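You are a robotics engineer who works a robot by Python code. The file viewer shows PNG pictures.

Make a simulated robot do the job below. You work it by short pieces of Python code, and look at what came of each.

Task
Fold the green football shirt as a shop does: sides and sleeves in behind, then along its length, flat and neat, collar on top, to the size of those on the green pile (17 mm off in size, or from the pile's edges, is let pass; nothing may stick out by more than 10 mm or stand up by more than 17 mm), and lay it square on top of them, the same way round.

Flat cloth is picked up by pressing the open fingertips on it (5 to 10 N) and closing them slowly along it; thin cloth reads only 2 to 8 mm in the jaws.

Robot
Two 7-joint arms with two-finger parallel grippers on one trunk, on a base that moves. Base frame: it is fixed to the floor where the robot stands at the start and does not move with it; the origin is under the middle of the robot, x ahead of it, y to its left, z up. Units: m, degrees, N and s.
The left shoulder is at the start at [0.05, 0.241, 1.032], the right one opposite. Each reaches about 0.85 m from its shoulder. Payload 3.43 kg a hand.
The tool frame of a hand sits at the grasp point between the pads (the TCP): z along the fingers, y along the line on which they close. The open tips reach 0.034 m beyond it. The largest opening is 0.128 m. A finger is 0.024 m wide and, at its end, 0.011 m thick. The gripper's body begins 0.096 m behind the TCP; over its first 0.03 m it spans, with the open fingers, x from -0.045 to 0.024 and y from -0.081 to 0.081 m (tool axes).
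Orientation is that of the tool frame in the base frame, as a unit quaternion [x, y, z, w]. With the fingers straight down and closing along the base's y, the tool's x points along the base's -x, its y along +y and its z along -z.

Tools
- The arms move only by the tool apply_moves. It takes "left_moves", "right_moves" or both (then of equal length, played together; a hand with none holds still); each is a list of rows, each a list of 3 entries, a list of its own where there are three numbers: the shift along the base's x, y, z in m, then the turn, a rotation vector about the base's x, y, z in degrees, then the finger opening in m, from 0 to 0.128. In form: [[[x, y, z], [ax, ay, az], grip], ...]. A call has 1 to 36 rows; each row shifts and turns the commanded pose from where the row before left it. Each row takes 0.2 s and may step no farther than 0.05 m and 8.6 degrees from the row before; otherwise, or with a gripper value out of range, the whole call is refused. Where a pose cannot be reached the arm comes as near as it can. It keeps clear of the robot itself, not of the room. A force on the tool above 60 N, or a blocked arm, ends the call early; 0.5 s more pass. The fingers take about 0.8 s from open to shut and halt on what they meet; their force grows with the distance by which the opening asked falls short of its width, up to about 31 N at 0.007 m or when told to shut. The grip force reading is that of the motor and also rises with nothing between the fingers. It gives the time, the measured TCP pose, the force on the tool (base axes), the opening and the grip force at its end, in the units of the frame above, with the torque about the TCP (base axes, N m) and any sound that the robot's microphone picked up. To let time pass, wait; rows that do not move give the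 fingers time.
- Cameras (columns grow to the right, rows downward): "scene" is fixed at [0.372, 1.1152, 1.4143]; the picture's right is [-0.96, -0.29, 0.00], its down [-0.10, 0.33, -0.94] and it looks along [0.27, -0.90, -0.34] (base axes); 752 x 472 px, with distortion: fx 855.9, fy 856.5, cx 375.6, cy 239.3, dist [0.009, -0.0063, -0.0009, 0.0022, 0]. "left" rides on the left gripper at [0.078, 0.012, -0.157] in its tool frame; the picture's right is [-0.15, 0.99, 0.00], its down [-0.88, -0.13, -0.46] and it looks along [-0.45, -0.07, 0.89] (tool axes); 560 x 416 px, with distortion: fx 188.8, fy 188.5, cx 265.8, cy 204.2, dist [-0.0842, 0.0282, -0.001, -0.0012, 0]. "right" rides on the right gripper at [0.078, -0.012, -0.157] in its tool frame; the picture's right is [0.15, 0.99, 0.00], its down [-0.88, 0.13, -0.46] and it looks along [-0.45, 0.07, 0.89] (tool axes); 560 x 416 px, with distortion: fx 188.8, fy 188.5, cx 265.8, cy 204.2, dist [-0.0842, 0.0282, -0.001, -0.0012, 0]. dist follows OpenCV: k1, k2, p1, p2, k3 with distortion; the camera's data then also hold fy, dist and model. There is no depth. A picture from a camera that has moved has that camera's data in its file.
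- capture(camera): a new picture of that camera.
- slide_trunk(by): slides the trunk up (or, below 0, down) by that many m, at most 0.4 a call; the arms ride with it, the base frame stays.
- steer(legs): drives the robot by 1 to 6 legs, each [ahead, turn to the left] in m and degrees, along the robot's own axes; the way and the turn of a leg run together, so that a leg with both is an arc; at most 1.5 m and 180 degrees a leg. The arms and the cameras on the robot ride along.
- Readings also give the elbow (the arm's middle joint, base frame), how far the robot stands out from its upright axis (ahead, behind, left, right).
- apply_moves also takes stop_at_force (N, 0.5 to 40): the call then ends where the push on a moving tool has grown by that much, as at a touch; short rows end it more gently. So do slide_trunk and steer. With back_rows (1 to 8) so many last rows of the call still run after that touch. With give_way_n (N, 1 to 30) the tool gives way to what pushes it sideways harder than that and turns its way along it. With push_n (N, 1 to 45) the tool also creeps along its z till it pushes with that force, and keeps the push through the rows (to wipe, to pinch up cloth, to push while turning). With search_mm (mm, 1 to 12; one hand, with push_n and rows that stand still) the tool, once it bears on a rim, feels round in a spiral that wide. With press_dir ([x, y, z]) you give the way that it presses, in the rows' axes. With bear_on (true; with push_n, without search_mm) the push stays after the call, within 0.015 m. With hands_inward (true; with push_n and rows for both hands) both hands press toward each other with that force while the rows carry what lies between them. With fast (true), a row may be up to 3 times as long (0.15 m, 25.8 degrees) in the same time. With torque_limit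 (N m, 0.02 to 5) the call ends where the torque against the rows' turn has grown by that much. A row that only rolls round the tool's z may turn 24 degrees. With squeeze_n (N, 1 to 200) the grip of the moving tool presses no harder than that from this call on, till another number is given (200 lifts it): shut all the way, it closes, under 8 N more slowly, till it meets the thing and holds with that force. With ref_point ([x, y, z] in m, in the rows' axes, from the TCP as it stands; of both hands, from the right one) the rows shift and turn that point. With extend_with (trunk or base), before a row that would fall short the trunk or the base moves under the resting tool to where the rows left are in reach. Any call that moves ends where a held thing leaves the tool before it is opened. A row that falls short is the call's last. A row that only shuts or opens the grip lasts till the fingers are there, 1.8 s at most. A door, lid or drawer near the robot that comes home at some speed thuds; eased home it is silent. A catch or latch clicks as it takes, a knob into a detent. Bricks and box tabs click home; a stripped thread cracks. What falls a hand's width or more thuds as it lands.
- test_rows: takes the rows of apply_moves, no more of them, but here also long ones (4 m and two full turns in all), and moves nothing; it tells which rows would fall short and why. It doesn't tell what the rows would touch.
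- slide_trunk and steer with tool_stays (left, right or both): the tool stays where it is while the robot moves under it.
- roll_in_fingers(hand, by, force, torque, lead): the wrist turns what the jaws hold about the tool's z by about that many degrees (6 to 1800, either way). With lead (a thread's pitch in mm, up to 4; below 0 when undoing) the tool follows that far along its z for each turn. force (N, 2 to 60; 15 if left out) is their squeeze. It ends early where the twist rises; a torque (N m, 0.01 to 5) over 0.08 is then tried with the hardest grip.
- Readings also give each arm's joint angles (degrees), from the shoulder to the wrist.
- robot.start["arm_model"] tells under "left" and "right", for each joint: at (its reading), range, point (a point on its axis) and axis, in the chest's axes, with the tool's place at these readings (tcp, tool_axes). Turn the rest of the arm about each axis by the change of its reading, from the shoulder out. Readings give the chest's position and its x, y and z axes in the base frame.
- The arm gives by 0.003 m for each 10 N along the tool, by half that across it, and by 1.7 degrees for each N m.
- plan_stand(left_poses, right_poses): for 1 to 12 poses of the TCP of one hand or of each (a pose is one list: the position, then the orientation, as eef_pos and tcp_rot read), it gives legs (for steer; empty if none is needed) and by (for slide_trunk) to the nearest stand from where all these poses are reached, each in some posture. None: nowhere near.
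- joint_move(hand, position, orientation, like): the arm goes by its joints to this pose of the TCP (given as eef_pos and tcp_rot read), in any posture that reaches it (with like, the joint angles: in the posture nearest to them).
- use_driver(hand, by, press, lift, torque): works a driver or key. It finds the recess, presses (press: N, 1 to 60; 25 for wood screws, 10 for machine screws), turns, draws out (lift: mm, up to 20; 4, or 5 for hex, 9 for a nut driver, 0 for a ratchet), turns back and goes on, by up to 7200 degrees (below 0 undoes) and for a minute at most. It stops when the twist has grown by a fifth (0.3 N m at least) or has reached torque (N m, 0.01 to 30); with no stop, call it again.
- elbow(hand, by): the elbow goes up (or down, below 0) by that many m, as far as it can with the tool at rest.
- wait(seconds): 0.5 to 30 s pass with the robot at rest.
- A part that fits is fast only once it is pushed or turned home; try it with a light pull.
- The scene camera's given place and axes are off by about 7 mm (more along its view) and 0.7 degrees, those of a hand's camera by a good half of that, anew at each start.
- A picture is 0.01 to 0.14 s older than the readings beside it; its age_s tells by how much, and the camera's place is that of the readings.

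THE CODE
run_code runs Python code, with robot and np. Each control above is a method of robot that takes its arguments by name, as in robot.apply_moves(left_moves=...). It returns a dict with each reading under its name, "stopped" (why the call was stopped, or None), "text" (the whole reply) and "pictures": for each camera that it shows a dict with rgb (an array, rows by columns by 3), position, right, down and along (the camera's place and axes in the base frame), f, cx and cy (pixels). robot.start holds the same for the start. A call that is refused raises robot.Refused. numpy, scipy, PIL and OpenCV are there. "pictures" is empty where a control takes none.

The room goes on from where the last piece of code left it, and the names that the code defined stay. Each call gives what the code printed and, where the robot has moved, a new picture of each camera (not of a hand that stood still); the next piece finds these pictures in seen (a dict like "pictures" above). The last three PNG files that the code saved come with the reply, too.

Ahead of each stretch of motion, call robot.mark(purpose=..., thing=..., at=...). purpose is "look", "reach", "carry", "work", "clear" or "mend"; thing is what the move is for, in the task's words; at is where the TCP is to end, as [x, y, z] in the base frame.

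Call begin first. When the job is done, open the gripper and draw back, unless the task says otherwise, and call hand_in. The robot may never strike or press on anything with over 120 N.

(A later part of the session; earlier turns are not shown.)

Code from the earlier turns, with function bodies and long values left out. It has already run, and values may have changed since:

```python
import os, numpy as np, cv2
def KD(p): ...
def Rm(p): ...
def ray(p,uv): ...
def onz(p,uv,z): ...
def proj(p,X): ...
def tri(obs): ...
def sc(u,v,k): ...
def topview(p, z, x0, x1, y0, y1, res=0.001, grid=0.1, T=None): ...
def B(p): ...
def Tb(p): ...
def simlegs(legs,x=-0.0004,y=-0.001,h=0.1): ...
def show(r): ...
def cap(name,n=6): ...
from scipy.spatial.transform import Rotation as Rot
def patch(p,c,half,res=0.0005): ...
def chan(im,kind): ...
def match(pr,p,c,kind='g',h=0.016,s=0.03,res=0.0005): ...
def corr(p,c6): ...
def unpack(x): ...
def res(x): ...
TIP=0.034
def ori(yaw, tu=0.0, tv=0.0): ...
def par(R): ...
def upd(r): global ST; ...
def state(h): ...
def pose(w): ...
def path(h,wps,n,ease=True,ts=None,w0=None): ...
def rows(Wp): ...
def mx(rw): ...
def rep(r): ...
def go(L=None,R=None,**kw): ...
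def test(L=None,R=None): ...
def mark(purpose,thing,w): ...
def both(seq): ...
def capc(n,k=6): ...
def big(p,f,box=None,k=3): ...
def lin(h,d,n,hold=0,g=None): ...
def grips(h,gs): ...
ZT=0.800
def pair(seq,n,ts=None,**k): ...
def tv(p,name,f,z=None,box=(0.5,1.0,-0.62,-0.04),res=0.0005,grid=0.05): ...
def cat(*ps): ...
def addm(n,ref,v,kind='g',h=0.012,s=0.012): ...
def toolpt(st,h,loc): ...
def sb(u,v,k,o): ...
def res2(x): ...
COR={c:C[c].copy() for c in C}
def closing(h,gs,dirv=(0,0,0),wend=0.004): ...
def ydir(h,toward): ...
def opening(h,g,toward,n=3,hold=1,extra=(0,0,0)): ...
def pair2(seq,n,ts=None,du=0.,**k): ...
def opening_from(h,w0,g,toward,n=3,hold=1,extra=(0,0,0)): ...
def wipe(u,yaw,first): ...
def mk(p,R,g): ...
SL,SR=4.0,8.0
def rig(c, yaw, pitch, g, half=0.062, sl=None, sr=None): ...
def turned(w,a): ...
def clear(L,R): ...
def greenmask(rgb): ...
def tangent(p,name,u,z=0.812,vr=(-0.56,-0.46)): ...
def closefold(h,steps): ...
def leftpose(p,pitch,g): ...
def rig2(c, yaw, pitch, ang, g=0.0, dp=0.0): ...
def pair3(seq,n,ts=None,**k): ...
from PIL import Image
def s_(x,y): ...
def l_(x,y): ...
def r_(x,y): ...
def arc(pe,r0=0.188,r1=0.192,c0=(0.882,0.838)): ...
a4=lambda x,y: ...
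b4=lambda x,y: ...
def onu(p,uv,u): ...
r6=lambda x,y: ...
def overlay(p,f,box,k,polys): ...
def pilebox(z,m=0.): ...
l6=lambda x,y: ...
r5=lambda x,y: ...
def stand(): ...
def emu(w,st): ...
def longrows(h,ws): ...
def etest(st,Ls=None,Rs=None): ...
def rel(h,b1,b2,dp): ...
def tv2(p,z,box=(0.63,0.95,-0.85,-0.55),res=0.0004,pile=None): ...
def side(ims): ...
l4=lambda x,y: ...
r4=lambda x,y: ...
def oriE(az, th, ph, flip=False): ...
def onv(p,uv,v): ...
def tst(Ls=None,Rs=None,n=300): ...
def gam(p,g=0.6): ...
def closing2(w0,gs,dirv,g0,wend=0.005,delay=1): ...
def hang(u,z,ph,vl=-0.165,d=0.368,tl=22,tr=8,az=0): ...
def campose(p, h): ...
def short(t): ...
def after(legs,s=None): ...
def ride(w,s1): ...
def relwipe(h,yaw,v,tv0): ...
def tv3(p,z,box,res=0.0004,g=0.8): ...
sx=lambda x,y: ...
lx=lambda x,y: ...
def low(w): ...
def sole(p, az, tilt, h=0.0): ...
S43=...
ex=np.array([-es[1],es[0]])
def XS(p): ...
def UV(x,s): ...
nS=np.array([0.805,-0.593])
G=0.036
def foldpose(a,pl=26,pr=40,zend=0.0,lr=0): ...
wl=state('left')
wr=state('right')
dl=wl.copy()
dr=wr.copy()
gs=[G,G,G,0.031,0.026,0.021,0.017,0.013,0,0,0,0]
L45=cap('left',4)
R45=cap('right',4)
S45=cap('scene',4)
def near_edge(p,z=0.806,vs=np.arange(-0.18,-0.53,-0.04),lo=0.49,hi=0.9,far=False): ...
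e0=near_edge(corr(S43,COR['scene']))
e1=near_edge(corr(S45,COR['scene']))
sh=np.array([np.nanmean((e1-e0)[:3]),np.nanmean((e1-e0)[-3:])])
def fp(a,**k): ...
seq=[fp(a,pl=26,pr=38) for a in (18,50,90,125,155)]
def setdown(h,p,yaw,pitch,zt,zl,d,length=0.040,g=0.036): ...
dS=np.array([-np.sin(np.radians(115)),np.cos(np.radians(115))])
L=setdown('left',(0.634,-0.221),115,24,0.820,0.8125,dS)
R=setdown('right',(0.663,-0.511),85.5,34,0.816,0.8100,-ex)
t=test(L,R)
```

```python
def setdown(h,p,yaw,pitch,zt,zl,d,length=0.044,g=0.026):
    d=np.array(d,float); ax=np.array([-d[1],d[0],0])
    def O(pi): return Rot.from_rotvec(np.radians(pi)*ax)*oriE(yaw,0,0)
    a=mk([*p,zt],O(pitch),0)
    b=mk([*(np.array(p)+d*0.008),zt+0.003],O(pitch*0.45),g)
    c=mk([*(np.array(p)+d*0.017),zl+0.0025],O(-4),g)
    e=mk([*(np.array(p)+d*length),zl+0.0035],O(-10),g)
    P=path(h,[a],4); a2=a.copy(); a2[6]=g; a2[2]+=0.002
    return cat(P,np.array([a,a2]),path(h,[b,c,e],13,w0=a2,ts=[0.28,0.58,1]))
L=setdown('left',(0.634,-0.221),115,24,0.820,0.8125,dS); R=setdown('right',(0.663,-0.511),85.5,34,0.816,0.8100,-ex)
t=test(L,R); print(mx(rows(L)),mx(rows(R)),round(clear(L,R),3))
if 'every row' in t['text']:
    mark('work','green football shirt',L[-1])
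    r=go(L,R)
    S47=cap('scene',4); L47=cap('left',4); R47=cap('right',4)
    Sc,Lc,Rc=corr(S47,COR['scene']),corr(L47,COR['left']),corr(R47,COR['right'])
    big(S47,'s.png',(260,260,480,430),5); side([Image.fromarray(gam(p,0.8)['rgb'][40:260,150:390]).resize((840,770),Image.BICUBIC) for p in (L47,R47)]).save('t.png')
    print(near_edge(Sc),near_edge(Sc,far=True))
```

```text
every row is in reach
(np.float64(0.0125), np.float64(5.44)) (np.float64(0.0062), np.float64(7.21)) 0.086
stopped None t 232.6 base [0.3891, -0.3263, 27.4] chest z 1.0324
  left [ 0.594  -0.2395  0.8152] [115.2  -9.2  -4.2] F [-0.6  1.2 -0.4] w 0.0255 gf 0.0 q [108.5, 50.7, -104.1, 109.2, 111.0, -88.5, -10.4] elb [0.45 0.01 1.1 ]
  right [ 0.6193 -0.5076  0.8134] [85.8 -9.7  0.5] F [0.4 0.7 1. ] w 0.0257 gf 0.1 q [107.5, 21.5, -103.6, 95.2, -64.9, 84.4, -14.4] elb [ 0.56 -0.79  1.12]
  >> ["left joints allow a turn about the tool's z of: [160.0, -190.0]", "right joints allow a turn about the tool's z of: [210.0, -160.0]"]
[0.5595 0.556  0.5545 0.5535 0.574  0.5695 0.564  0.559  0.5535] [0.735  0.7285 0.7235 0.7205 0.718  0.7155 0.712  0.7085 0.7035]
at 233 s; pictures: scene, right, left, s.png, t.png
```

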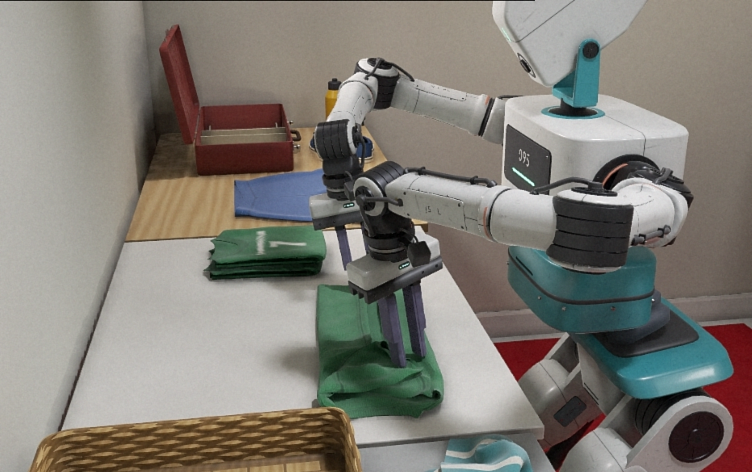

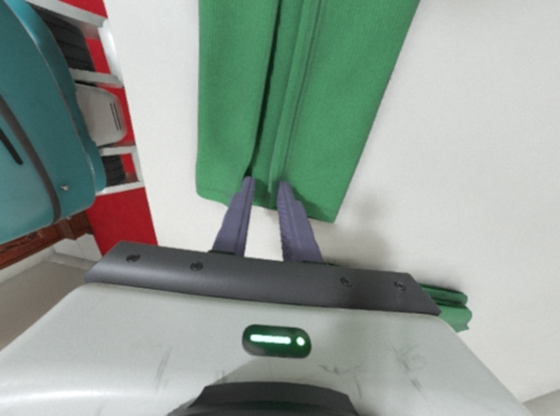

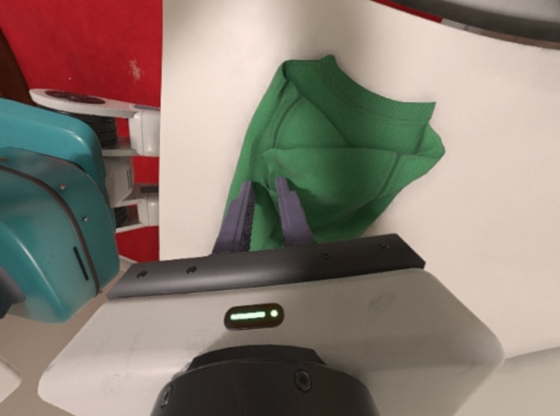

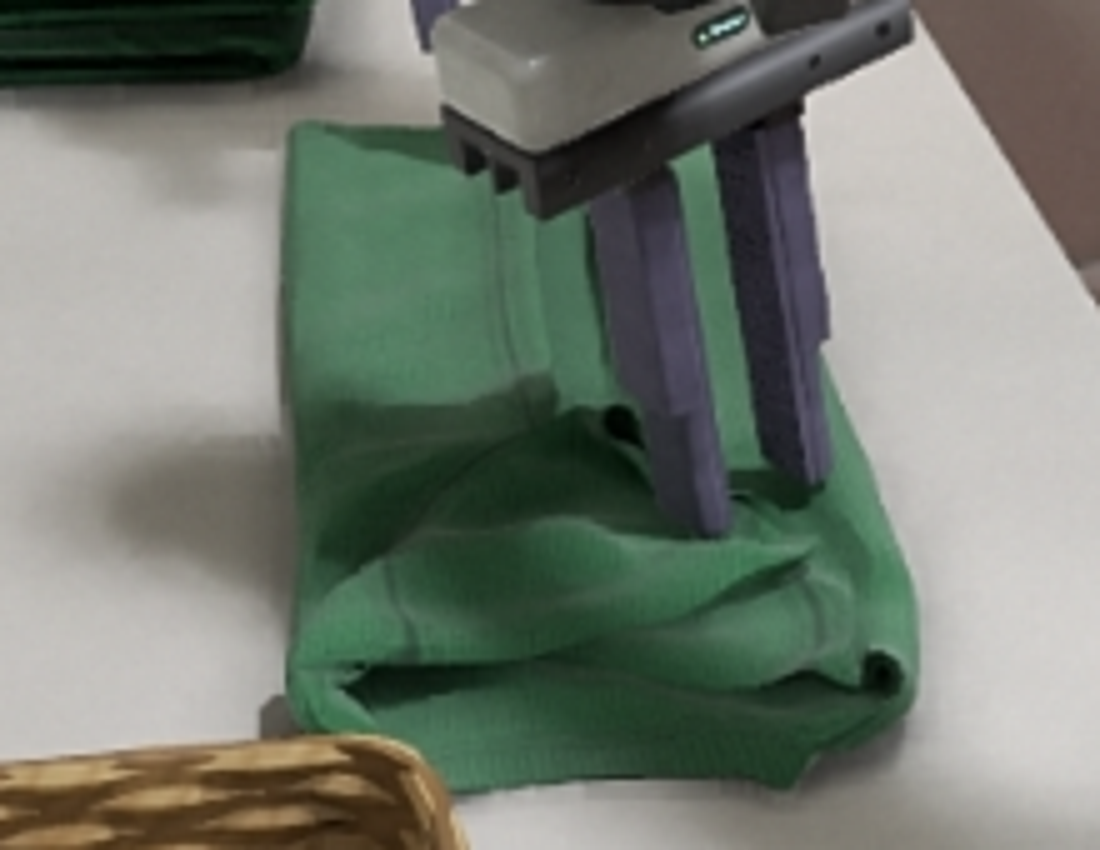

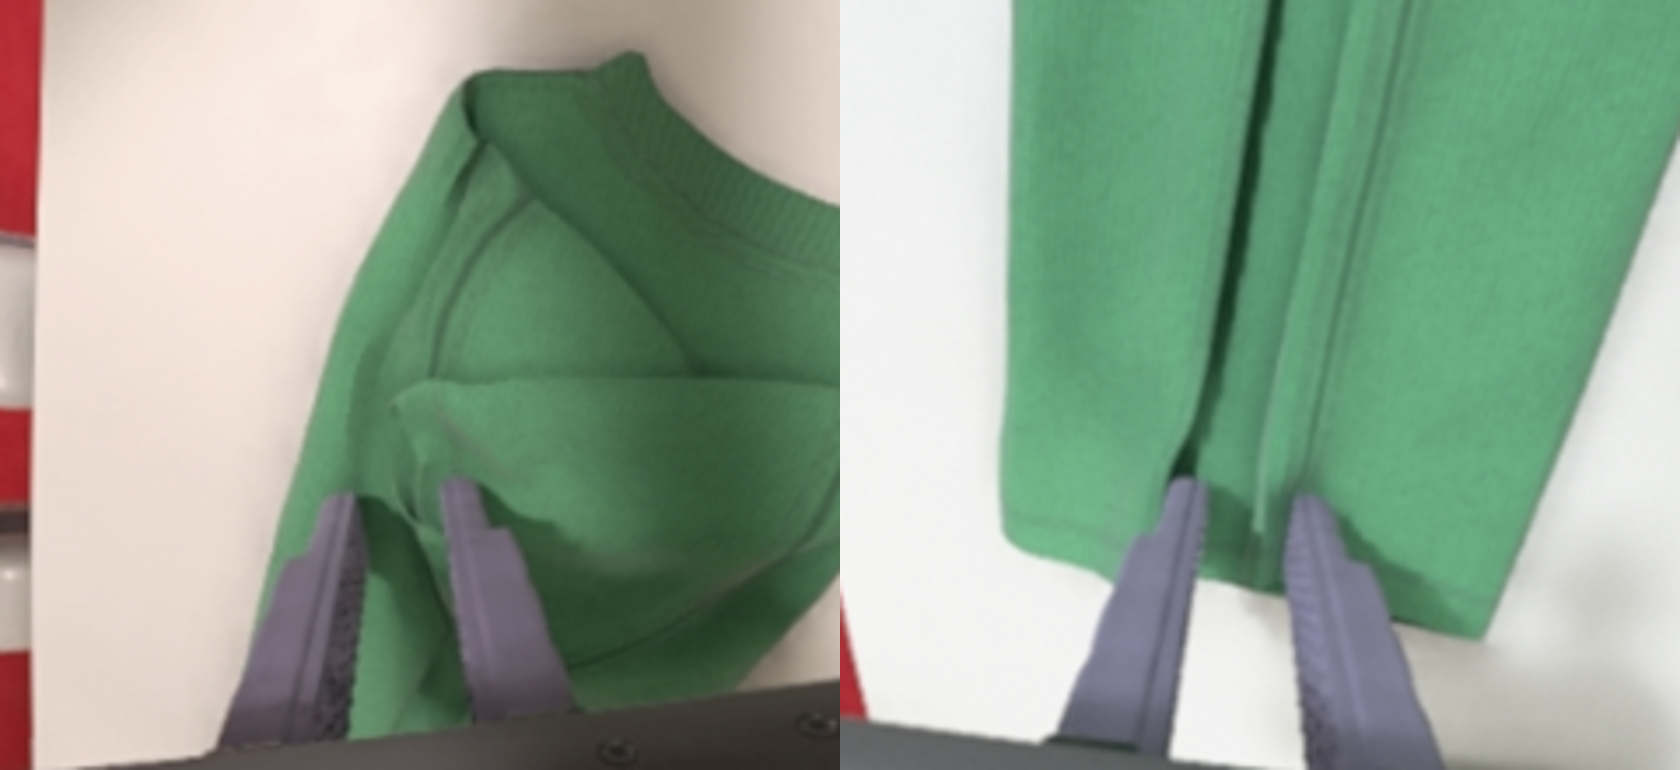

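```python
wl=state('left'); wr=state('right')
l1=wl.copy(); l1[2]+=0.035; l1[3]-=8
l2=np.array([0.66,-0.37,0.895,55,-2,-3,0.036]); l3=np.array([0.682,-0.505,0.865,-4.5,0,0,0.036])
r1=wr.copy(); r1[2]+=0.035; r1[3]+=8
r2=np.array([0.565,-0.52,0.875,140,-3,0,0.036]); r3=np.array([0.552,-0.505,0.865,175.5,0,0,0.036])
L=path('left',[l1,l2,l3],21,ts=[0.15,0.57,1]); R=path('right',[r1,r2,r3],21,ts=[0.15,0.55,0.92])
t=test(L,R); print(mx(rows(L)),mx(rows(R)),round(clear(L,R),3))
if 'every row' in t['text'] and clear(L,R)>0.015 and mx(rows(L))[1]<8.6:
    mark('reach','green football shirt',L[-1])
    r=go(L,R)
    S48=cap('scene',4); L48=cap('left',4); R48=cap('right',4)
    Sc,Lc,Rc=corr(S48,COR['scene']),corr(L48,COR['left']),corr(R48,COR['right'])
    big(S48,'s.png',(280,260,480,430),6); side([tv3(Lc,0.808,(0.48,0.80,-0.58,-0.06),res=0.0006),tv3(Rc,0.808,(0.48,0.80,-0.58,-0.06),res=0.0006)]).save('t.png')
    print(near_edge(Sc),near_edge(Sc,far=True))
```

```text
every row is in reach
(np.float64(0.0253), np.float64(7.82)) (np.float64(0.0124), np.float64(6.61)) 0.012
at 233 s; pictures: scene
```

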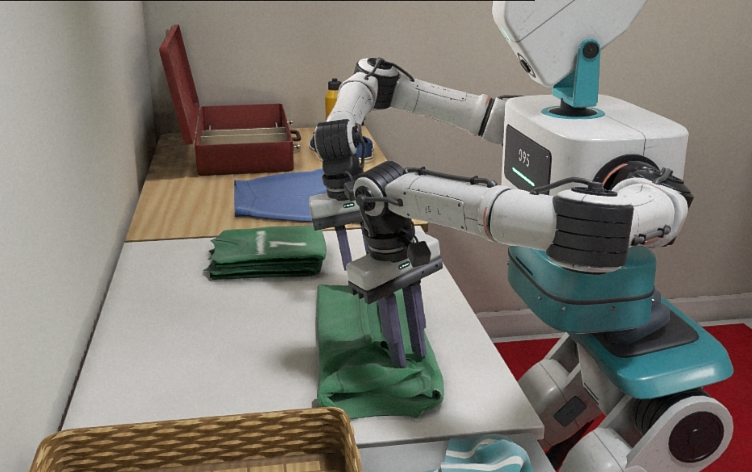

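```python
l2=np.array([0.685,-0.35,0.895,50,-2,-3,0.036]); r2=np.array([0.56,-0.522,0.875,150,-3,0,0.036])
L=path('left',[l1,l2,l3],21,ts=[0.15,0.58,1]); R=path('right',[r1,r2,r3],21,ts=[0.15,0.52,0.82]); 
R=cat(path('right',[r1,r2,r3],17,ts=[0.17,0.64,1]),np.array([r3]*5))
t=test(L,R); print(mx(rows(L)),mx(rows(R)),round(clear(L,R),3))
if 'every row' in t['text'] and clear(L,R)>0.02 and max(mx(rows(L))[1],mx(rows(R))[1])<8.6:
    mark('reach','green football shirt',L[-1])
    r=go(L,R)
    S48=cap('scene',4); L48=cap('left',4); R48=cap('right',4)
    Sc,Lc,Rc=corr(S48,COR['scene']),corr(L48,COR['left']),corr(R48,COR['right'])
    big(S48,'s.png',(280,260,480,430),6); side([tv3(Lc,0.808,(0.48,0.80,-0.58,-0.06),res=0.0006),tv3(Rc,0.808,(0.48,0.80,-0.58,-0.06),res=0.0006)]).save('t.png')
    print(near_edge(Sc),near_edge(Sc,far=True))
```

```text
every row is in reach
(np.float64(0.0246), np.float64(8.39)) (np.float64(0.0143), np.float64(9.86)) 0.035
at 233 s; pictures: scene
```

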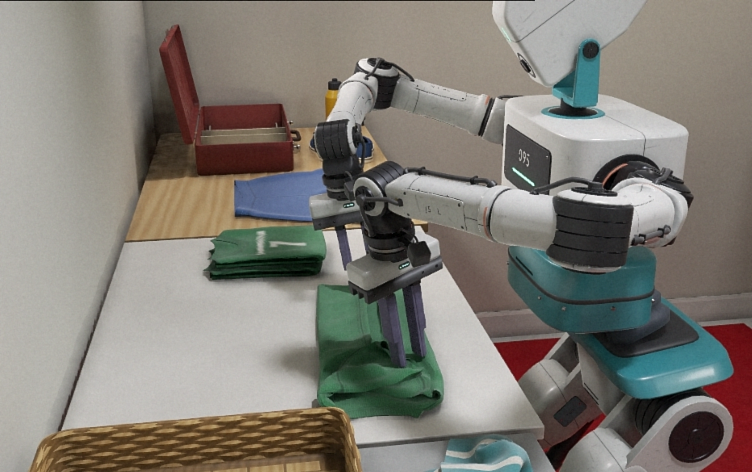

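```python
L=path('left',[l1,l2,l3],23,ts=[0.15,0.58,1]); R=cat(path('right',[r1,r2,r3],20,ts=[0.16,0.66,1]),np.array([r3]*4))
t=test(L,R); print(mx(rows(L)),mx(rows(R)),round(clear(L,R),3))
if 'every row' in t['text'] and clear(L,R)>0.02 and max(mx(rows(L))[1],mx(rows(R))[1])<8.6:
    mark('reach','green football shirt',L[-1])
    r=go(L,R)
    S48=cap('scene',4); L48=cap('left',4); R48=cap('right',4)
    Sc,Lc,Rc=corr(S48,COR['scene']),corr(L48,COR['left']),corr(R48,COR['right'])
    big(S48,'s.png',(280,260,480,430),6); side([tv3(Lc,0.808,(0.48,0.80,-0.58,-0.06),res=0.0006),tv3(Rc,0.808,(0.48,0.80,-0.58,-0.06),res=0.0006)]).save('t.png')
    print(near_edge(Sc),near_edge(Sc,far=True))
```

```text
every row is in reach
(np.float64(0.0222), np.float64(7.57)) (np.float64(0.0132), np.float64(7.5)) 0.035
stopped None t 237.6 base [0.3891, -0.3262, 27.4] chest z 1.0329
  left [ 0.6819 -0.5057  0.8653] [-4.8 -0.2 -0.3] F [-1.4  0.1 -0.4] w 0.0367 gf 0.1 q [104.2, -0.7, -90.7, 69.3, 103.9, -94.0, -116.3] elb [ 0.56 -0.23  1.11]
  right [ 0.5519 -0.5053  0.8648] [175.6  -0.3  -0.3] F [-1.5  0.1 -0.9] w 0.0348 gf 0.1 q [108.2, 24.7, -88.8, 115.3, -70.9, 91.2, -82.7] elb [ 0.55 -0.8   1.12]
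  >> ["left joints allow a turn about the tool's z of: [50.0, -300.0]", "right joints allow a turn about the tool's z of: [310.0, -90.0]"]
[0.5595 0.5565 0.554  0.5535 0.553  0.5495 0.5465 0.542  0.536 ] [0.7355 0.729  0.724  0.721  0.718  0.7155 0.712  0.7085 0.7045]
at 238 s; pictures: scene, right, left, s.png, t.png
```

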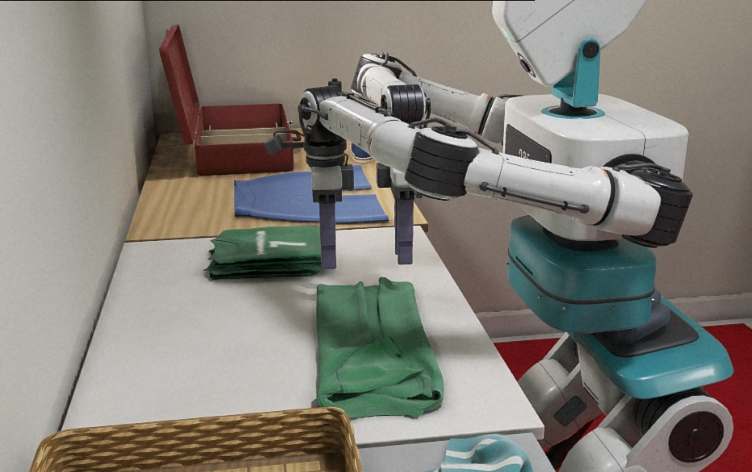

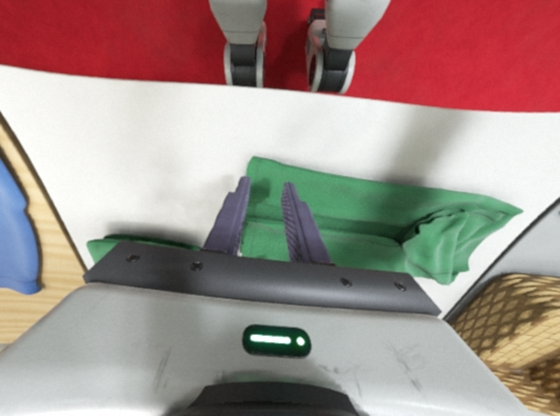

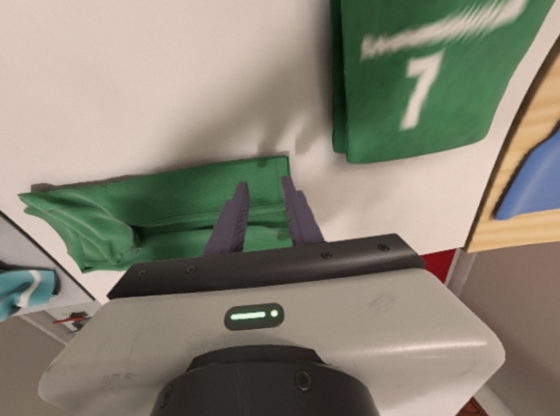

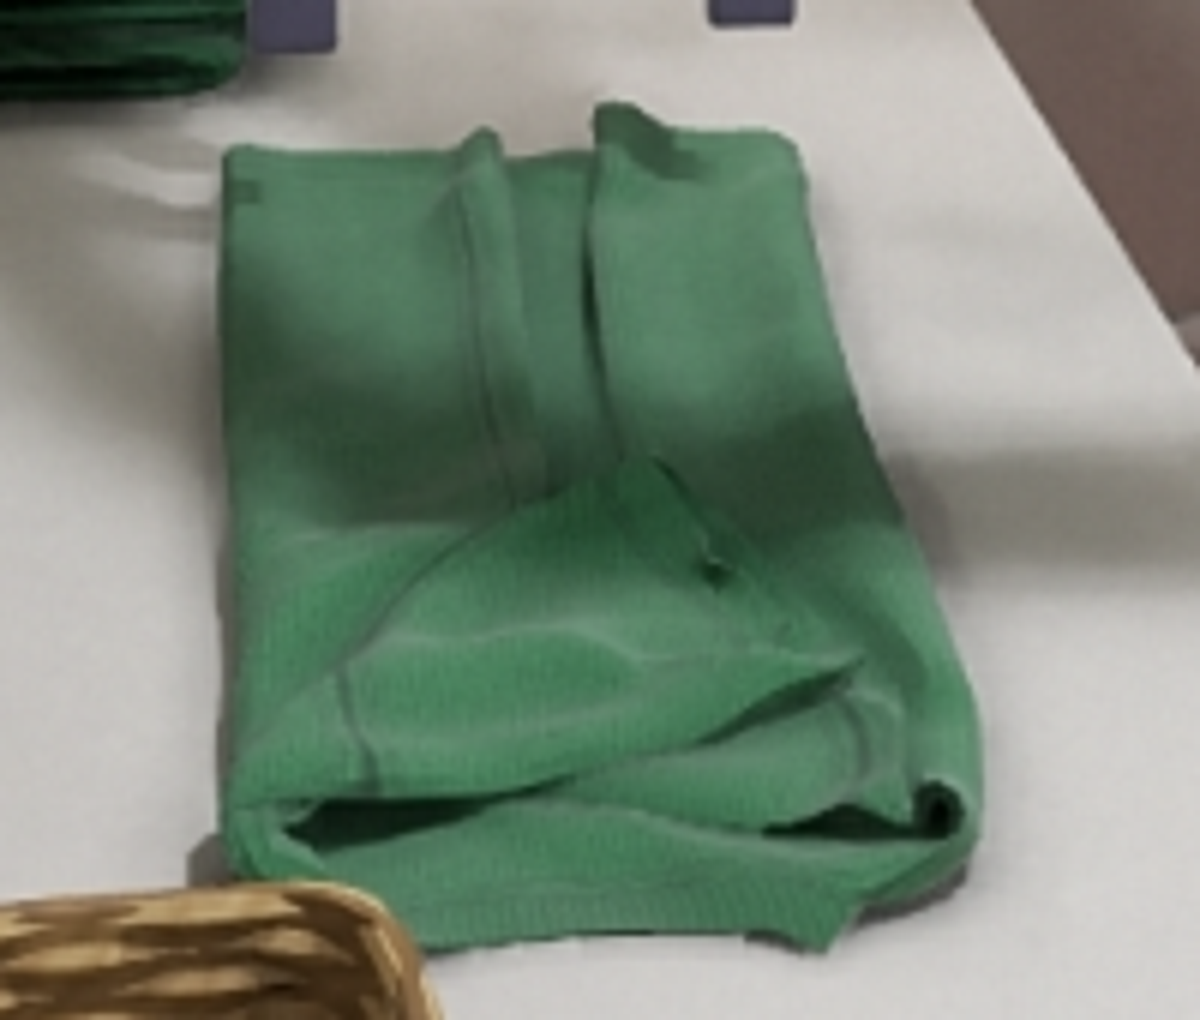

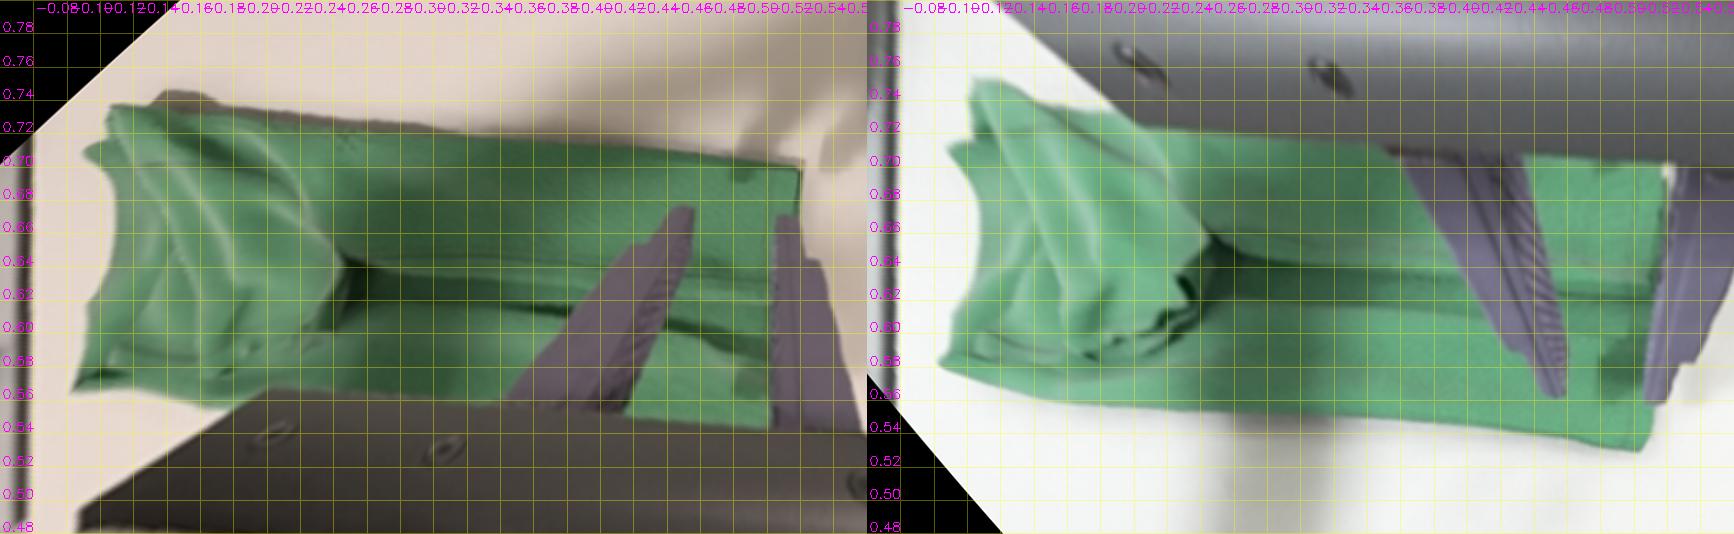

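```python
import inspect
names=['B','Tb','state','ori','oriE','mk','pose','path','rows','mx','test','tst','etest','short','stand','after','ride','go','upd','rep','mark','cat','lin','closing2','opening','opening_from','setdown','sole','rig','clear','cap','corr','big','gam','overlay','pilebox','tv','tv2','tv3','side','near_edge','proj','onz','onu','onv','tri','ray']
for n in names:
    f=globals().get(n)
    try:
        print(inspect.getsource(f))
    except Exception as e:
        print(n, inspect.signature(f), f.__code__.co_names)
print(state('left'),state('right'),stand())
```

```text
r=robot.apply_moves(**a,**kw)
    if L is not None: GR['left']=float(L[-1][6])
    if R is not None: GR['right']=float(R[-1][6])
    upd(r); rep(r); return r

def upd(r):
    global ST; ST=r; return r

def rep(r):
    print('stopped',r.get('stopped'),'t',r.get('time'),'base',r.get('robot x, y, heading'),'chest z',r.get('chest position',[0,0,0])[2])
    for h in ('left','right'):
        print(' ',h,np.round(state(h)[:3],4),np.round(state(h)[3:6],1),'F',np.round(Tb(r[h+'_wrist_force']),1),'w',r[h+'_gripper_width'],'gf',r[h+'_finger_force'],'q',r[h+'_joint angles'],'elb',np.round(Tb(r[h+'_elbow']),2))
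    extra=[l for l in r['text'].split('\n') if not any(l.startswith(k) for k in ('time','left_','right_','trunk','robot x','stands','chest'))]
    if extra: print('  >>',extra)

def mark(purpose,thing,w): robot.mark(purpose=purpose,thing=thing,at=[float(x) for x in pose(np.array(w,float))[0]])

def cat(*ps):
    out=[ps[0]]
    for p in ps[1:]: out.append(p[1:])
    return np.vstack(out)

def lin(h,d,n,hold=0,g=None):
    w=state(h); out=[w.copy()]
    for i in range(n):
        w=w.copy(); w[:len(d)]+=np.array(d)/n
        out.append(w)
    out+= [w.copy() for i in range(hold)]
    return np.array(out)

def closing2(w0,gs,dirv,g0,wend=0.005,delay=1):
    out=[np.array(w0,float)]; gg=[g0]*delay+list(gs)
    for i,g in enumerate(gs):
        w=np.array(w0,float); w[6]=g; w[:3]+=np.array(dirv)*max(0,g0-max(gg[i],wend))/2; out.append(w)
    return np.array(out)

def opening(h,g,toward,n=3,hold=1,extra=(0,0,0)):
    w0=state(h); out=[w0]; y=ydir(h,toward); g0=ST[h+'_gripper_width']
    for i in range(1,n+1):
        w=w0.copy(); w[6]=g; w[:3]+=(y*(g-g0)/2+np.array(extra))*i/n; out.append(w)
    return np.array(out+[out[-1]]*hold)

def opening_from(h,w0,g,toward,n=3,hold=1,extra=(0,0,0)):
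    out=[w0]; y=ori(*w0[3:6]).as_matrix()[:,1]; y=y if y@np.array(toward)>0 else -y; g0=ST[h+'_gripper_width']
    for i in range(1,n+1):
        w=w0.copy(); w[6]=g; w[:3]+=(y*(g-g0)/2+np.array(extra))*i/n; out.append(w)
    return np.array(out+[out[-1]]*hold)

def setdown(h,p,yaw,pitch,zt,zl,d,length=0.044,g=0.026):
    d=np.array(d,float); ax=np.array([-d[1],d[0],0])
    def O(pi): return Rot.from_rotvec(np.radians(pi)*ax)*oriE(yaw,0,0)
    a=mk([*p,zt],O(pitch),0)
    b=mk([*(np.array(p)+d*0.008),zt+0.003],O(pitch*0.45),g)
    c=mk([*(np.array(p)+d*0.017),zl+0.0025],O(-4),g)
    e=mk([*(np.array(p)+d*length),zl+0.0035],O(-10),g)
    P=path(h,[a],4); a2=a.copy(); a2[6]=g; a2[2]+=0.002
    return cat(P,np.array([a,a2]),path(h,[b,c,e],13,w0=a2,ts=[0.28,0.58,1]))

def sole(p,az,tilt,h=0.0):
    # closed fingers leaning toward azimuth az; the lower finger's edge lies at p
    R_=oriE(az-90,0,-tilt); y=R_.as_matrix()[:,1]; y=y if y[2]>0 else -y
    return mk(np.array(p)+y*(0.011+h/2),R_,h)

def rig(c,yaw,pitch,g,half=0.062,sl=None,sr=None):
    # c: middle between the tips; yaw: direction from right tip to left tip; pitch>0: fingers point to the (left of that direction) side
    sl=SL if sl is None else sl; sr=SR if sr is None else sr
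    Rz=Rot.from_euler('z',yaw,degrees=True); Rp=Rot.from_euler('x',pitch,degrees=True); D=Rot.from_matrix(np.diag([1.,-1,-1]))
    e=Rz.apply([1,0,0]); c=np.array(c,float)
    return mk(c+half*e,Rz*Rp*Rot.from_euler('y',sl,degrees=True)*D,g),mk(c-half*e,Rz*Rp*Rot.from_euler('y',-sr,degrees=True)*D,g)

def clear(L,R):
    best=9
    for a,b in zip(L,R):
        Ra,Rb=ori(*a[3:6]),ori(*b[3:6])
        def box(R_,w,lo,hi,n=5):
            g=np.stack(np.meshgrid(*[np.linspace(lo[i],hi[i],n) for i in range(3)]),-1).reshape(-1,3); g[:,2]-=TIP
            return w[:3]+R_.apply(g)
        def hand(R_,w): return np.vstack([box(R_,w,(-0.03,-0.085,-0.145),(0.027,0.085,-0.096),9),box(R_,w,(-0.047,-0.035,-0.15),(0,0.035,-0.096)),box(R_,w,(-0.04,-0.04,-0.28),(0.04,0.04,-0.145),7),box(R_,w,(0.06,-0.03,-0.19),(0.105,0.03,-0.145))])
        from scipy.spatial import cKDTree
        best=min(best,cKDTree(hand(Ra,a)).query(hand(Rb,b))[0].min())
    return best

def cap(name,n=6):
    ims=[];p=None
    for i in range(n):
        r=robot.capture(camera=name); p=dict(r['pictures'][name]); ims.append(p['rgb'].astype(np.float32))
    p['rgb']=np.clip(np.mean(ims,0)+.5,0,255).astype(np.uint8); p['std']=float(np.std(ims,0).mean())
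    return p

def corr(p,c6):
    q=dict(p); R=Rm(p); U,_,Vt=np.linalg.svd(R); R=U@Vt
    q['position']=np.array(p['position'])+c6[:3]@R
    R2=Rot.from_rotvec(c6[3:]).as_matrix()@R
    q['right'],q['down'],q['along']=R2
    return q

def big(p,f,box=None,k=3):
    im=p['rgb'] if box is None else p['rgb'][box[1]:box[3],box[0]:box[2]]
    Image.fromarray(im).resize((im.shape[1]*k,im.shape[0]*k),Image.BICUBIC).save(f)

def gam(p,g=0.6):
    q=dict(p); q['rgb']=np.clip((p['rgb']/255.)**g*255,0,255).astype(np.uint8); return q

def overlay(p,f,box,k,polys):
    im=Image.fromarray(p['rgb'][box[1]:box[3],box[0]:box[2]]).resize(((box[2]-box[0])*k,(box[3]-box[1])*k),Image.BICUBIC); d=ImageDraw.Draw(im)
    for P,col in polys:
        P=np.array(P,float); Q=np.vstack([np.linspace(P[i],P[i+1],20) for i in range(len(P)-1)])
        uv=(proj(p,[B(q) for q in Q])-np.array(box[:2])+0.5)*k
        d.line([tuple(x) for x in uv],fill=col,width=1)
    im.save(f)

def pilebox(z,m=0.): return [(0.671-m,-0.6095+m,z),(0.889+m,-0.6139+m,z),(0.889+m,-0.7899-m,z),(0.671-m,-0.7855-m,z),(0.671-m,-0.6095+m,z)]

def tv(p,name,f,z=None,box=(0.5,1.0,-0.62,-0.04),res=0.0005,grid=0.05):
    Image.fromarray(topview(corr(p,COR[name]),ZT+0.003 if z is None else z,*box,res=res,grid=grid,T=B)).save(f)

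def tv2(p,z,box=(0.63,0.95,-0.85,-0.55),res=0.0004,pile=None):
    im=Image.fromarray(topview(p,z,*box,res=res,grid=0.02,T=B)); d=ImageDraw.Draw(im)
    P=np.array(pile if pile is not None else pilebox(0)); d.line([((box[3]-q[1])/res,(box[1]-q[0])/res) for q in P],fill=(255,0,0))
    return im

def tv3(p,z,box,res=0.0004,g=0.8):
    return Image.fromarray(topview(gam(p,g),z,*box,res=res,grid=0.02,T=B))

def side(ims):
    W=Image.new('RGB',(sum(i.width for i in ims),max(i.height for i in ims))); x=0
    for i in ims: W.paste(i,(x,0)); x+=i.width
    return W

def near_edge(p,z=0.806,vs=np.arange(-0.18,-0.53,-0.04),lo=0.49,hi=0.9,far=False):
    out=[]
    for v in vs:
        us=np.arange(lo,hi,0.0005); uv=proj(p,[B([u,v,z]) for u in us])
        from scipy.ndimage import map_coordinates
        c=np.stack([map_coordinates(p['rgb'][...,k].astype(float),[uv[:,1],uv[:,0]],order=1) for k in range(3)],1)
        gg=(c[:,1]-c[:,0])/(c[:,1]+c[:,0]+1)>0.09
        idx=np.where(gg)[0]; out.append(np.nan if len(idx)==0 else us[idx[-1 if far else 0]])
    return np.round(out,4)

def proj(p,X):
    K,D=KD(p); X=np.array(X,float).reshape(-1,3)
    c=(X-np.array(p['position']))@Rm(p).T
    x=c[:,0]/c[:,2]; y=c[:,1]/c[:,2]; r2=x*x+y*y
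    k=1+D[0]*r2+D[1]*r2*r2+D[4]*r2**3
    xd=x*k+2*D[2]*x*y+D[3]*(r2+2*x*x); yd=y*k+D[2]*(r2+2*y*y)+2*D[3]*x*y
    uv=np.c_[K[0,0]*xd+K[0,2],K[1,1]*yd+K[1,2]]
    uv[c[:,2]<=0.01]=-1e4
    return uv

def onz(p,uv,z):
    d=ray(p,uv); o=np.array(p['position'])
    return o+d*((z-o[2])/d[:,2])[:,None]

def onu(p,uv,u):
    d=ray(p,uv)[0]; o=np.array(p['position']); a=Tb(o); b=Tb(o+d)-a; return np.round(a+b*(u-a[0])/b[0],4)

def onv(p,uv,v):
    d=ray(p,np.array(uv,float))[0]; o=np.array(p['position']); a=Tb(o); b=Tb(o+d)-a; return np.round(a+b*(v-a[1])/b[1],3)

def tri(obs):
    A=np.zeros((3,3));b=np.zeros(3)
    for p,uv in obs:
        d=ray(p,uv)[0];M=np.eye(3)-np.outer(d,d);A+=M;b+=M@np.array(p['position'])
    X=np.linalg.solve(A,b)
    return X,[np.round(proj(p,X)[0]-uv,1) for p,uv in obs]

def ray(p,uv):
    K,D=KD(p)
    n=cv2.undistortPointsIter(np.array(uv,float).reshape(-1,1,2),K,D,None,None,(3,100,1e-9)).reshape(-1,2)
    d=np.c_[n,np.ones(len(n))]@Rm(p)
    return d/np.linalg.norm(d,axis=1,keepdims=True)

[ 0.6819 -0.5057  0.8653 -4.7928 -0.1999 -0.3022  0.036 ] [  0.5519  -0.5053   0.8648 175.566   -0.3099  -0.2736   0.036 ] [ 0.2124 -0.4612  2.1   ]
at 238 s; pictures: none, as the robot has not moved
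```

```python
print('TIP',TIP,'ZT',ZT,'SL',SL,'SR',SR)
S=cap('scene'); L_=cap('left'); R_c=cap('right')
big(S,'s.png',k=2)
side([Image.fromarray(gam(L_,0.8)['rgb']).resize((840,624),Image.BICUBIC),Image.fromarray(gam(R_c,0.8)['rgb']).resize((840,624),Image.BICUBIC)]).save('h.png')
tv3(corr(S,COR['scene']),0.808,(0.45,0.95,-0.86,-0.05),res=0.0007).save('t.png')
```

```text
TIP 0.034 ZT 0.8 SL 4.0 SR 8.0
at 238 s; pictures: s.png, h.png, t.png
```

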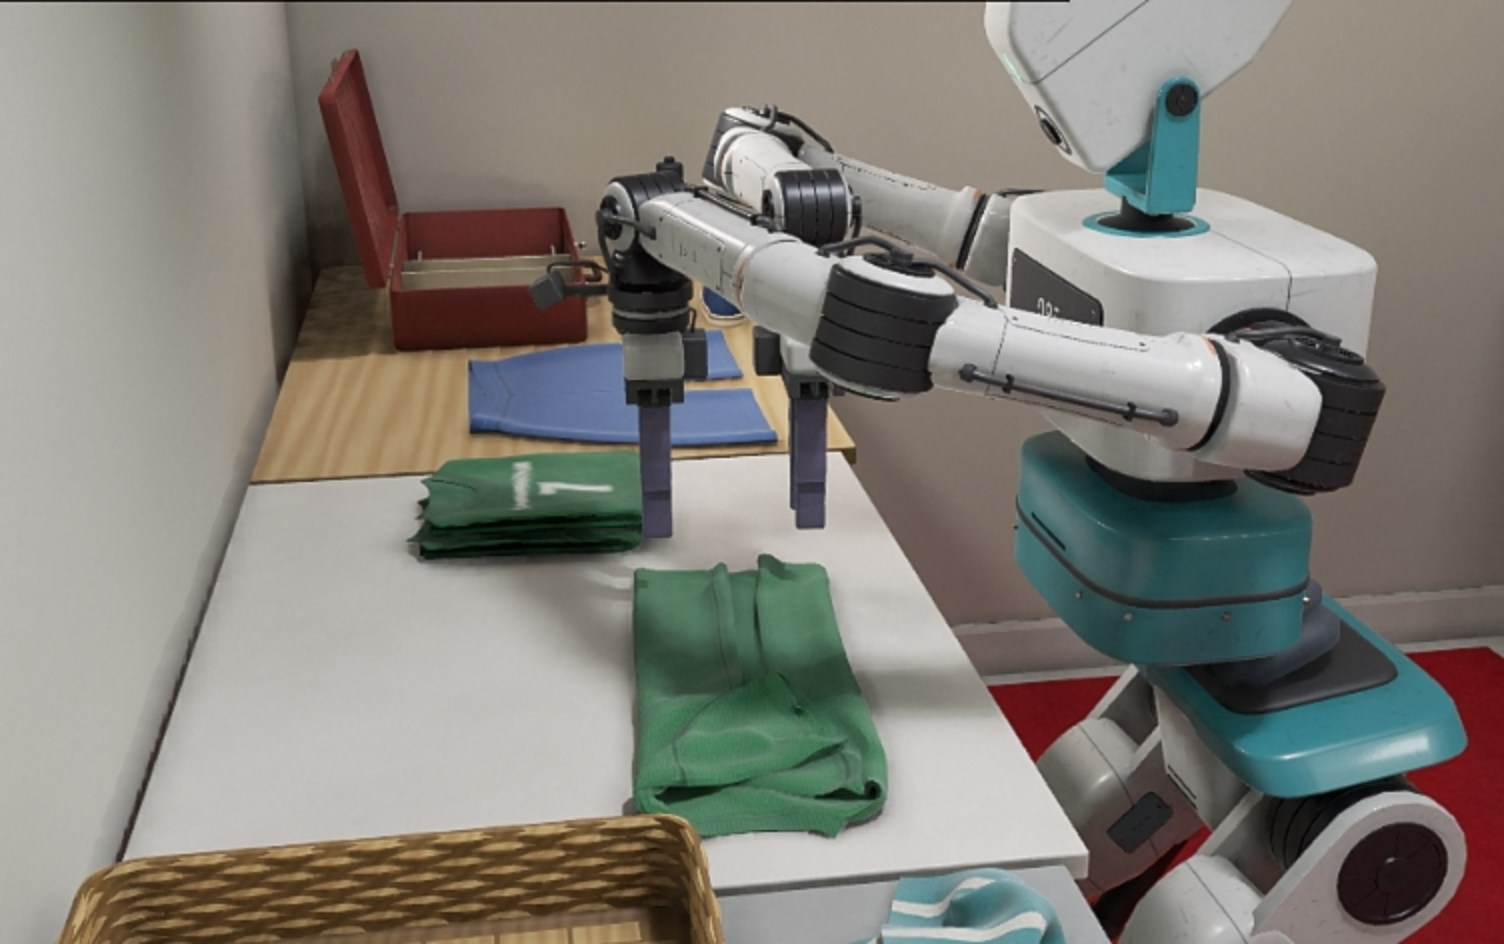

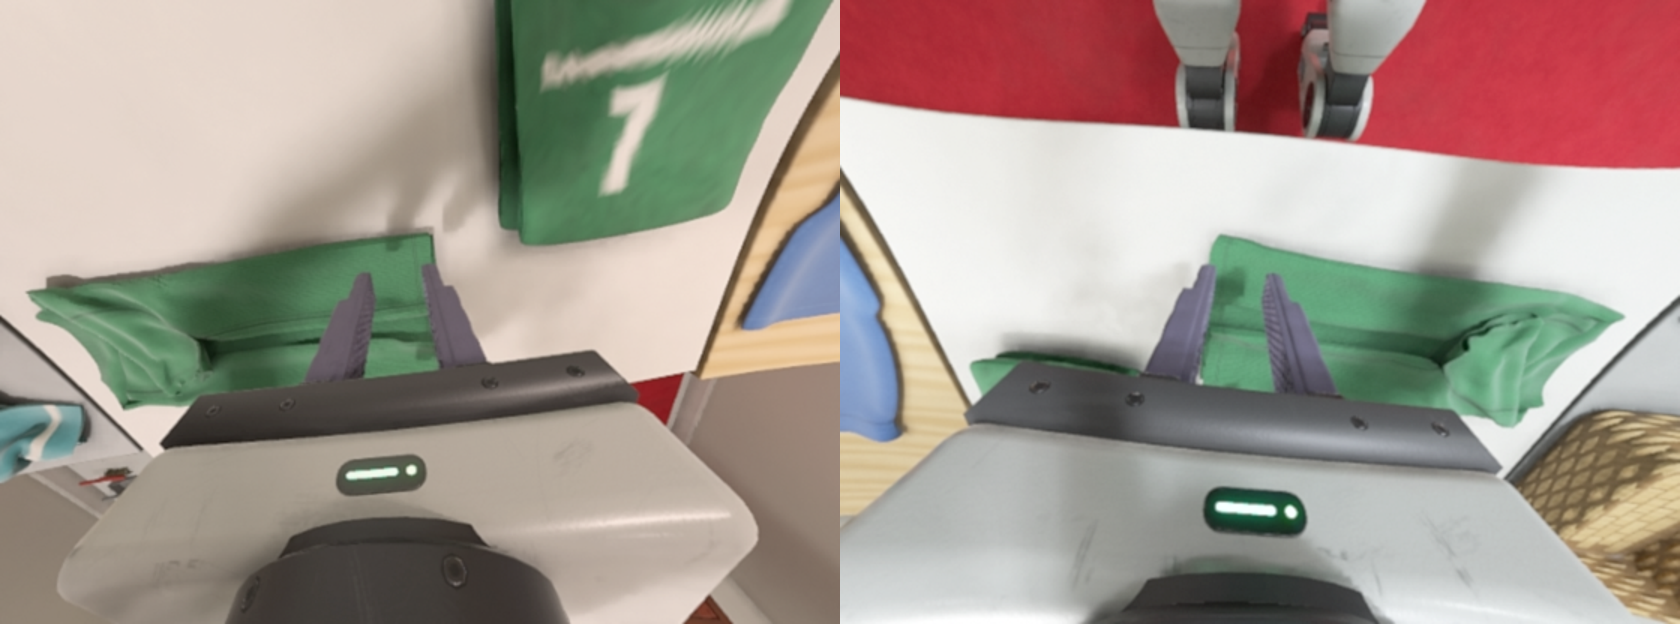

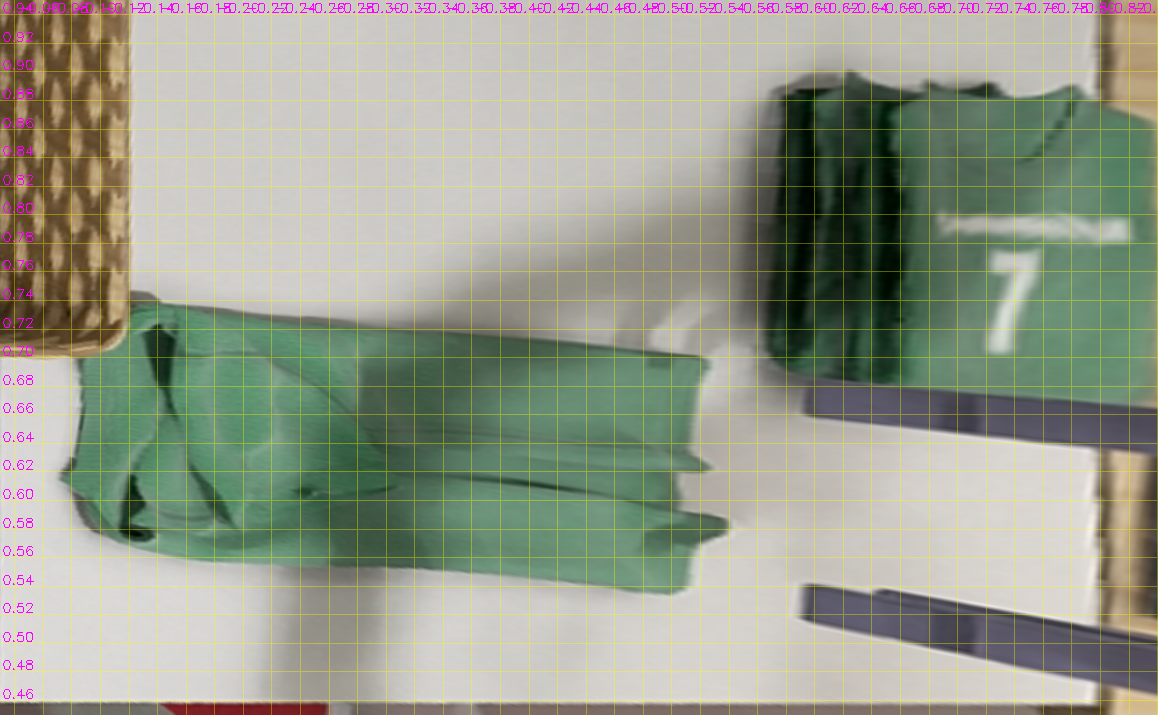

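```python
def P7(w):
    p,R=pose(np.array(w,float)); return [float(x) for x in np.r_[p,R.as_quat()]]
print(rig((0.85,-0.70,0.86),90,0,0.01))
for pitch in (0,15,30,45,60):
    # yaw 90: right->left is +v ; pitch>0: fingers point to the left of +v, i.e. -u
    l,r_=rig((0.85,-0.70,0.865),90,pitch,0.01,sl=8,sr=8)
    try:
        q=robot.plan_stand(left_poses=[P7(l)],right_poses=[P7(r_)])
        print(pitch,np.round(l[3:6]),q['text'][:200].replace('\n',' | '))
        if q.get('legs') is not None: print('   ->',np.round(after(q['legs']),3),q.get('by'))
    except Exception as e: print(pitch,e)
Sc=corr(S,COR['scene'])
for nm,px,v in [('plate near front',(1290/2,790/2),-0.461+0.12),('plate near back',(1462/2,740/2),-0.461+0.12),('hip',(1385/2,865/2),-0.461+0.2),('thigh top',(1190/2,850/2),-0.461+0.14),('thigh front',(1125/2,935/2),-0.461+0.14),('chest bottom front',(1110/2,655/2),-0.461+0.13),('chest bottom',(1290/2,650/2),-0.461+0.13)]:
    print(nm,onv(Sc,px,v))
```

```text
(array([ 0.85 , -0.638,  0.86 , 90.   , -0.   , -4.   ,  0.01 ]), array([ 0.85 , -0.762,  0.86 , 90.   ,  0.   ,  8.   ,  0.01 ]))
0 [90. -0. -8.] legs: [[0.0, -45.0], [0.1061, 0.0], [0.0, 30.0]] | by: 0.1
   -> [  0.29   -0.533 -12.9  ] 0.1
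15 [ 91. -15.  -8.] legs: None | by: None
30 [ 92. -30.  -8.] legs: None | by: None
45 [ 93. -45.  -9.] legs: None | by: None
60 [ 95. -60. -10.] legs: None | by: None
plate near front [ 0.166 -0.341  0.652]
plate near back [ 0.015 -0.341  0.686]
hip [ 0.119 -0.261  0.625]
thigh top [ 0.26  -0.321  0.615]
thigh front [ 0.311 -0.321  0.537]
chest bottom front [ 0.34  -0.331  0.798]
chest bottom [ 0.186 -0.331  0.79 ]
at 238 s; pictures: scene
```

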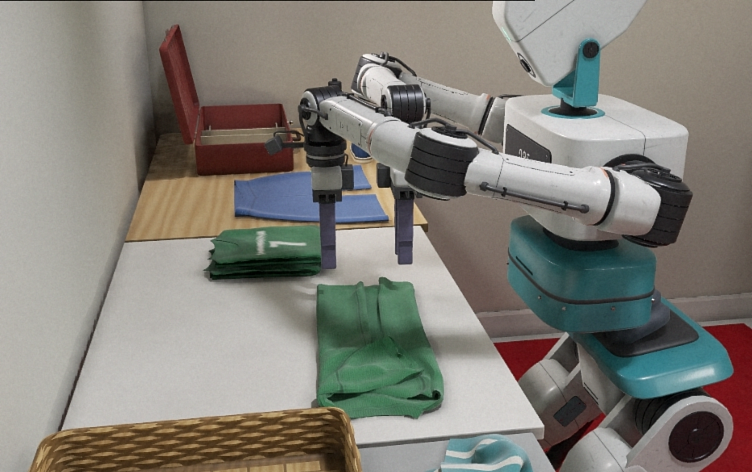

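```python
import time
for vv in (-0.70,-0.45):
  for u,pitch in [(0.87,0),(0.89,0),(0.91,0),(0.93,0),(0.96,0),(0.83,10),(0.83,15),(0.82,20),(0.85,8)]:
    l,r_=rig((u,vv,0.865),90,pitch,0.01,sl=12,sr=12)
    t0=time.time()
    q=robot.plan_stand(left_poses=[P7(l)],right_poses=[P7(r_)])
    print(vv,u,pitch,None if q.get('legs') is None else (np.round(after(q['legs']),3),q.get('by')),round(time.time()-t0,1))
```

```text
-0.7 0.87 0 None 0.1
-0.7 0.89 0 None 0.2
-0.7 0.91 0 None 0.1
-0.7 0.93 0 None 0.1
-0.7 0.96 0 None 0.2
-0.7 0.83 10 None 0.1
-0.7 0.83 15 None 0.1
-0.7 0.82 20 None 0.1
-0.7 0.85 8 None 0.1
-0.45 0.87 0 (array([ 0.287, -0.458,  2.1  ]), 0.1) 0.1
-0.45 0.89 0 (array([ 0.287, -0.458,  2.1  ]), 0.1) 0.1
-0.45 0.91 0 None 0.2
-0.45 0.93 0 None 0.1
-0.45 0.96 0 None 0.1
-0.45 0.83 10 (array([ 0.287, -0.458,  2.1  ]), 0.1) 0.1
-0.45 0.83 15 (array([ 0.287, -0.458,  2.1  ]), 0.1) 0.2
-0.45 0.82 20 None 0.1
-0.45 0.85 8 (array([ 0.287, -0.458,  2.1  ]), 0.1) 0.1
at 238 s; pictures: scene
```

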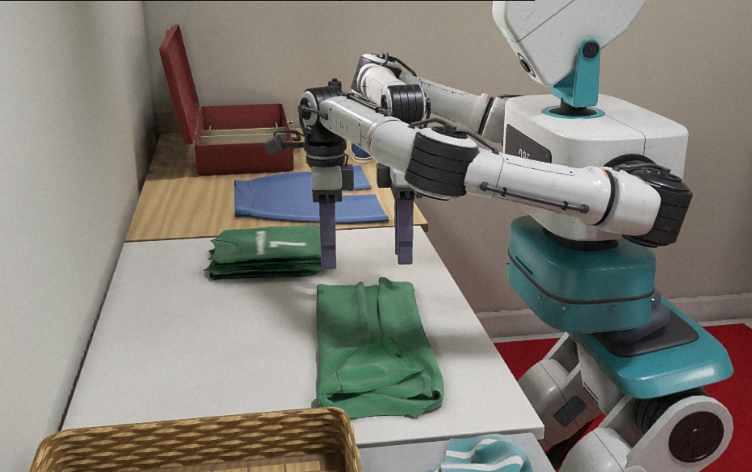

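```python
ps=robot.start['pictures']
side([Image.fromarray(gam(ps[k],0.7)['rgb']).resize((840,624),Image.BICUBIC) for k in ('left','right')]).save('h.png')
res=set()
for u in np.arange(0.6,0.92,0.03):
  for vv in np.arange(-0.6,-1.1,-0.04):
    l,r_=rig((u,vv,0.865),90,0,0.01,sl=12,sr=12)
    q=robot.plan_stand(left_poses=[P7(l)],right_poses=[P7(r_)])
    if q.get('legs') is not None: res.add((*np.round(after(q['legs']),3),q['by']))
for x in sorted(res,key=lambda a:(-a[1],a[0])): print([float(y) for y in x])
```

```text
[0.287, -0.458, -12.9, 0.1]
[0.287, -0.458, 2.1, 0.0]
[0.212, -0.461, 2.1, 0.0]
[0.212, -0.461, -12.9, 0.0]
[0.29, -0.533, 2.1, 0.1]
[0.29, -0.533, 2.1, 0.0]
[0.29, -0.533, -12.9, 0.1]
[0.215, -0.536, -12.9, 0.0]
[0.215, -0.536, 2.1, 0.0]
[0.218, -0.611, 2.1, 0.1]
[0.218, -0.611, -12.9, 0.1]
[0.218, -0.611, 2.1, 0.0]
[0.218, -0.611, -12.9, 0.0]
[0.143, -0.614, 2.1, 0.0]
[0.146, -0.689, 2.1, 0.0]
[0.149, -0.764, 2.1, 0.0]
[0.149, -0.764, -12.9, 0.1]
[0.151, -0.839, -12.9, 0.0]
[0.151, -0.839, 2.1, 0.1]
[0.151, -0.839, 2.1, 0.0]
[0.151, -0.839, -12.9, 0.1]
[0.157, -0.989, 2.1, 0.1]
[0.157, -0.989, 2.1, 0.0]
[0.237, -1.136, 2.1, 0.1]
[0.237, -1.136, 17.1, 0.1]
[0.237, -1.136, 17.1, 0.0]
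at 238 s; pictures: scene, h.png
```

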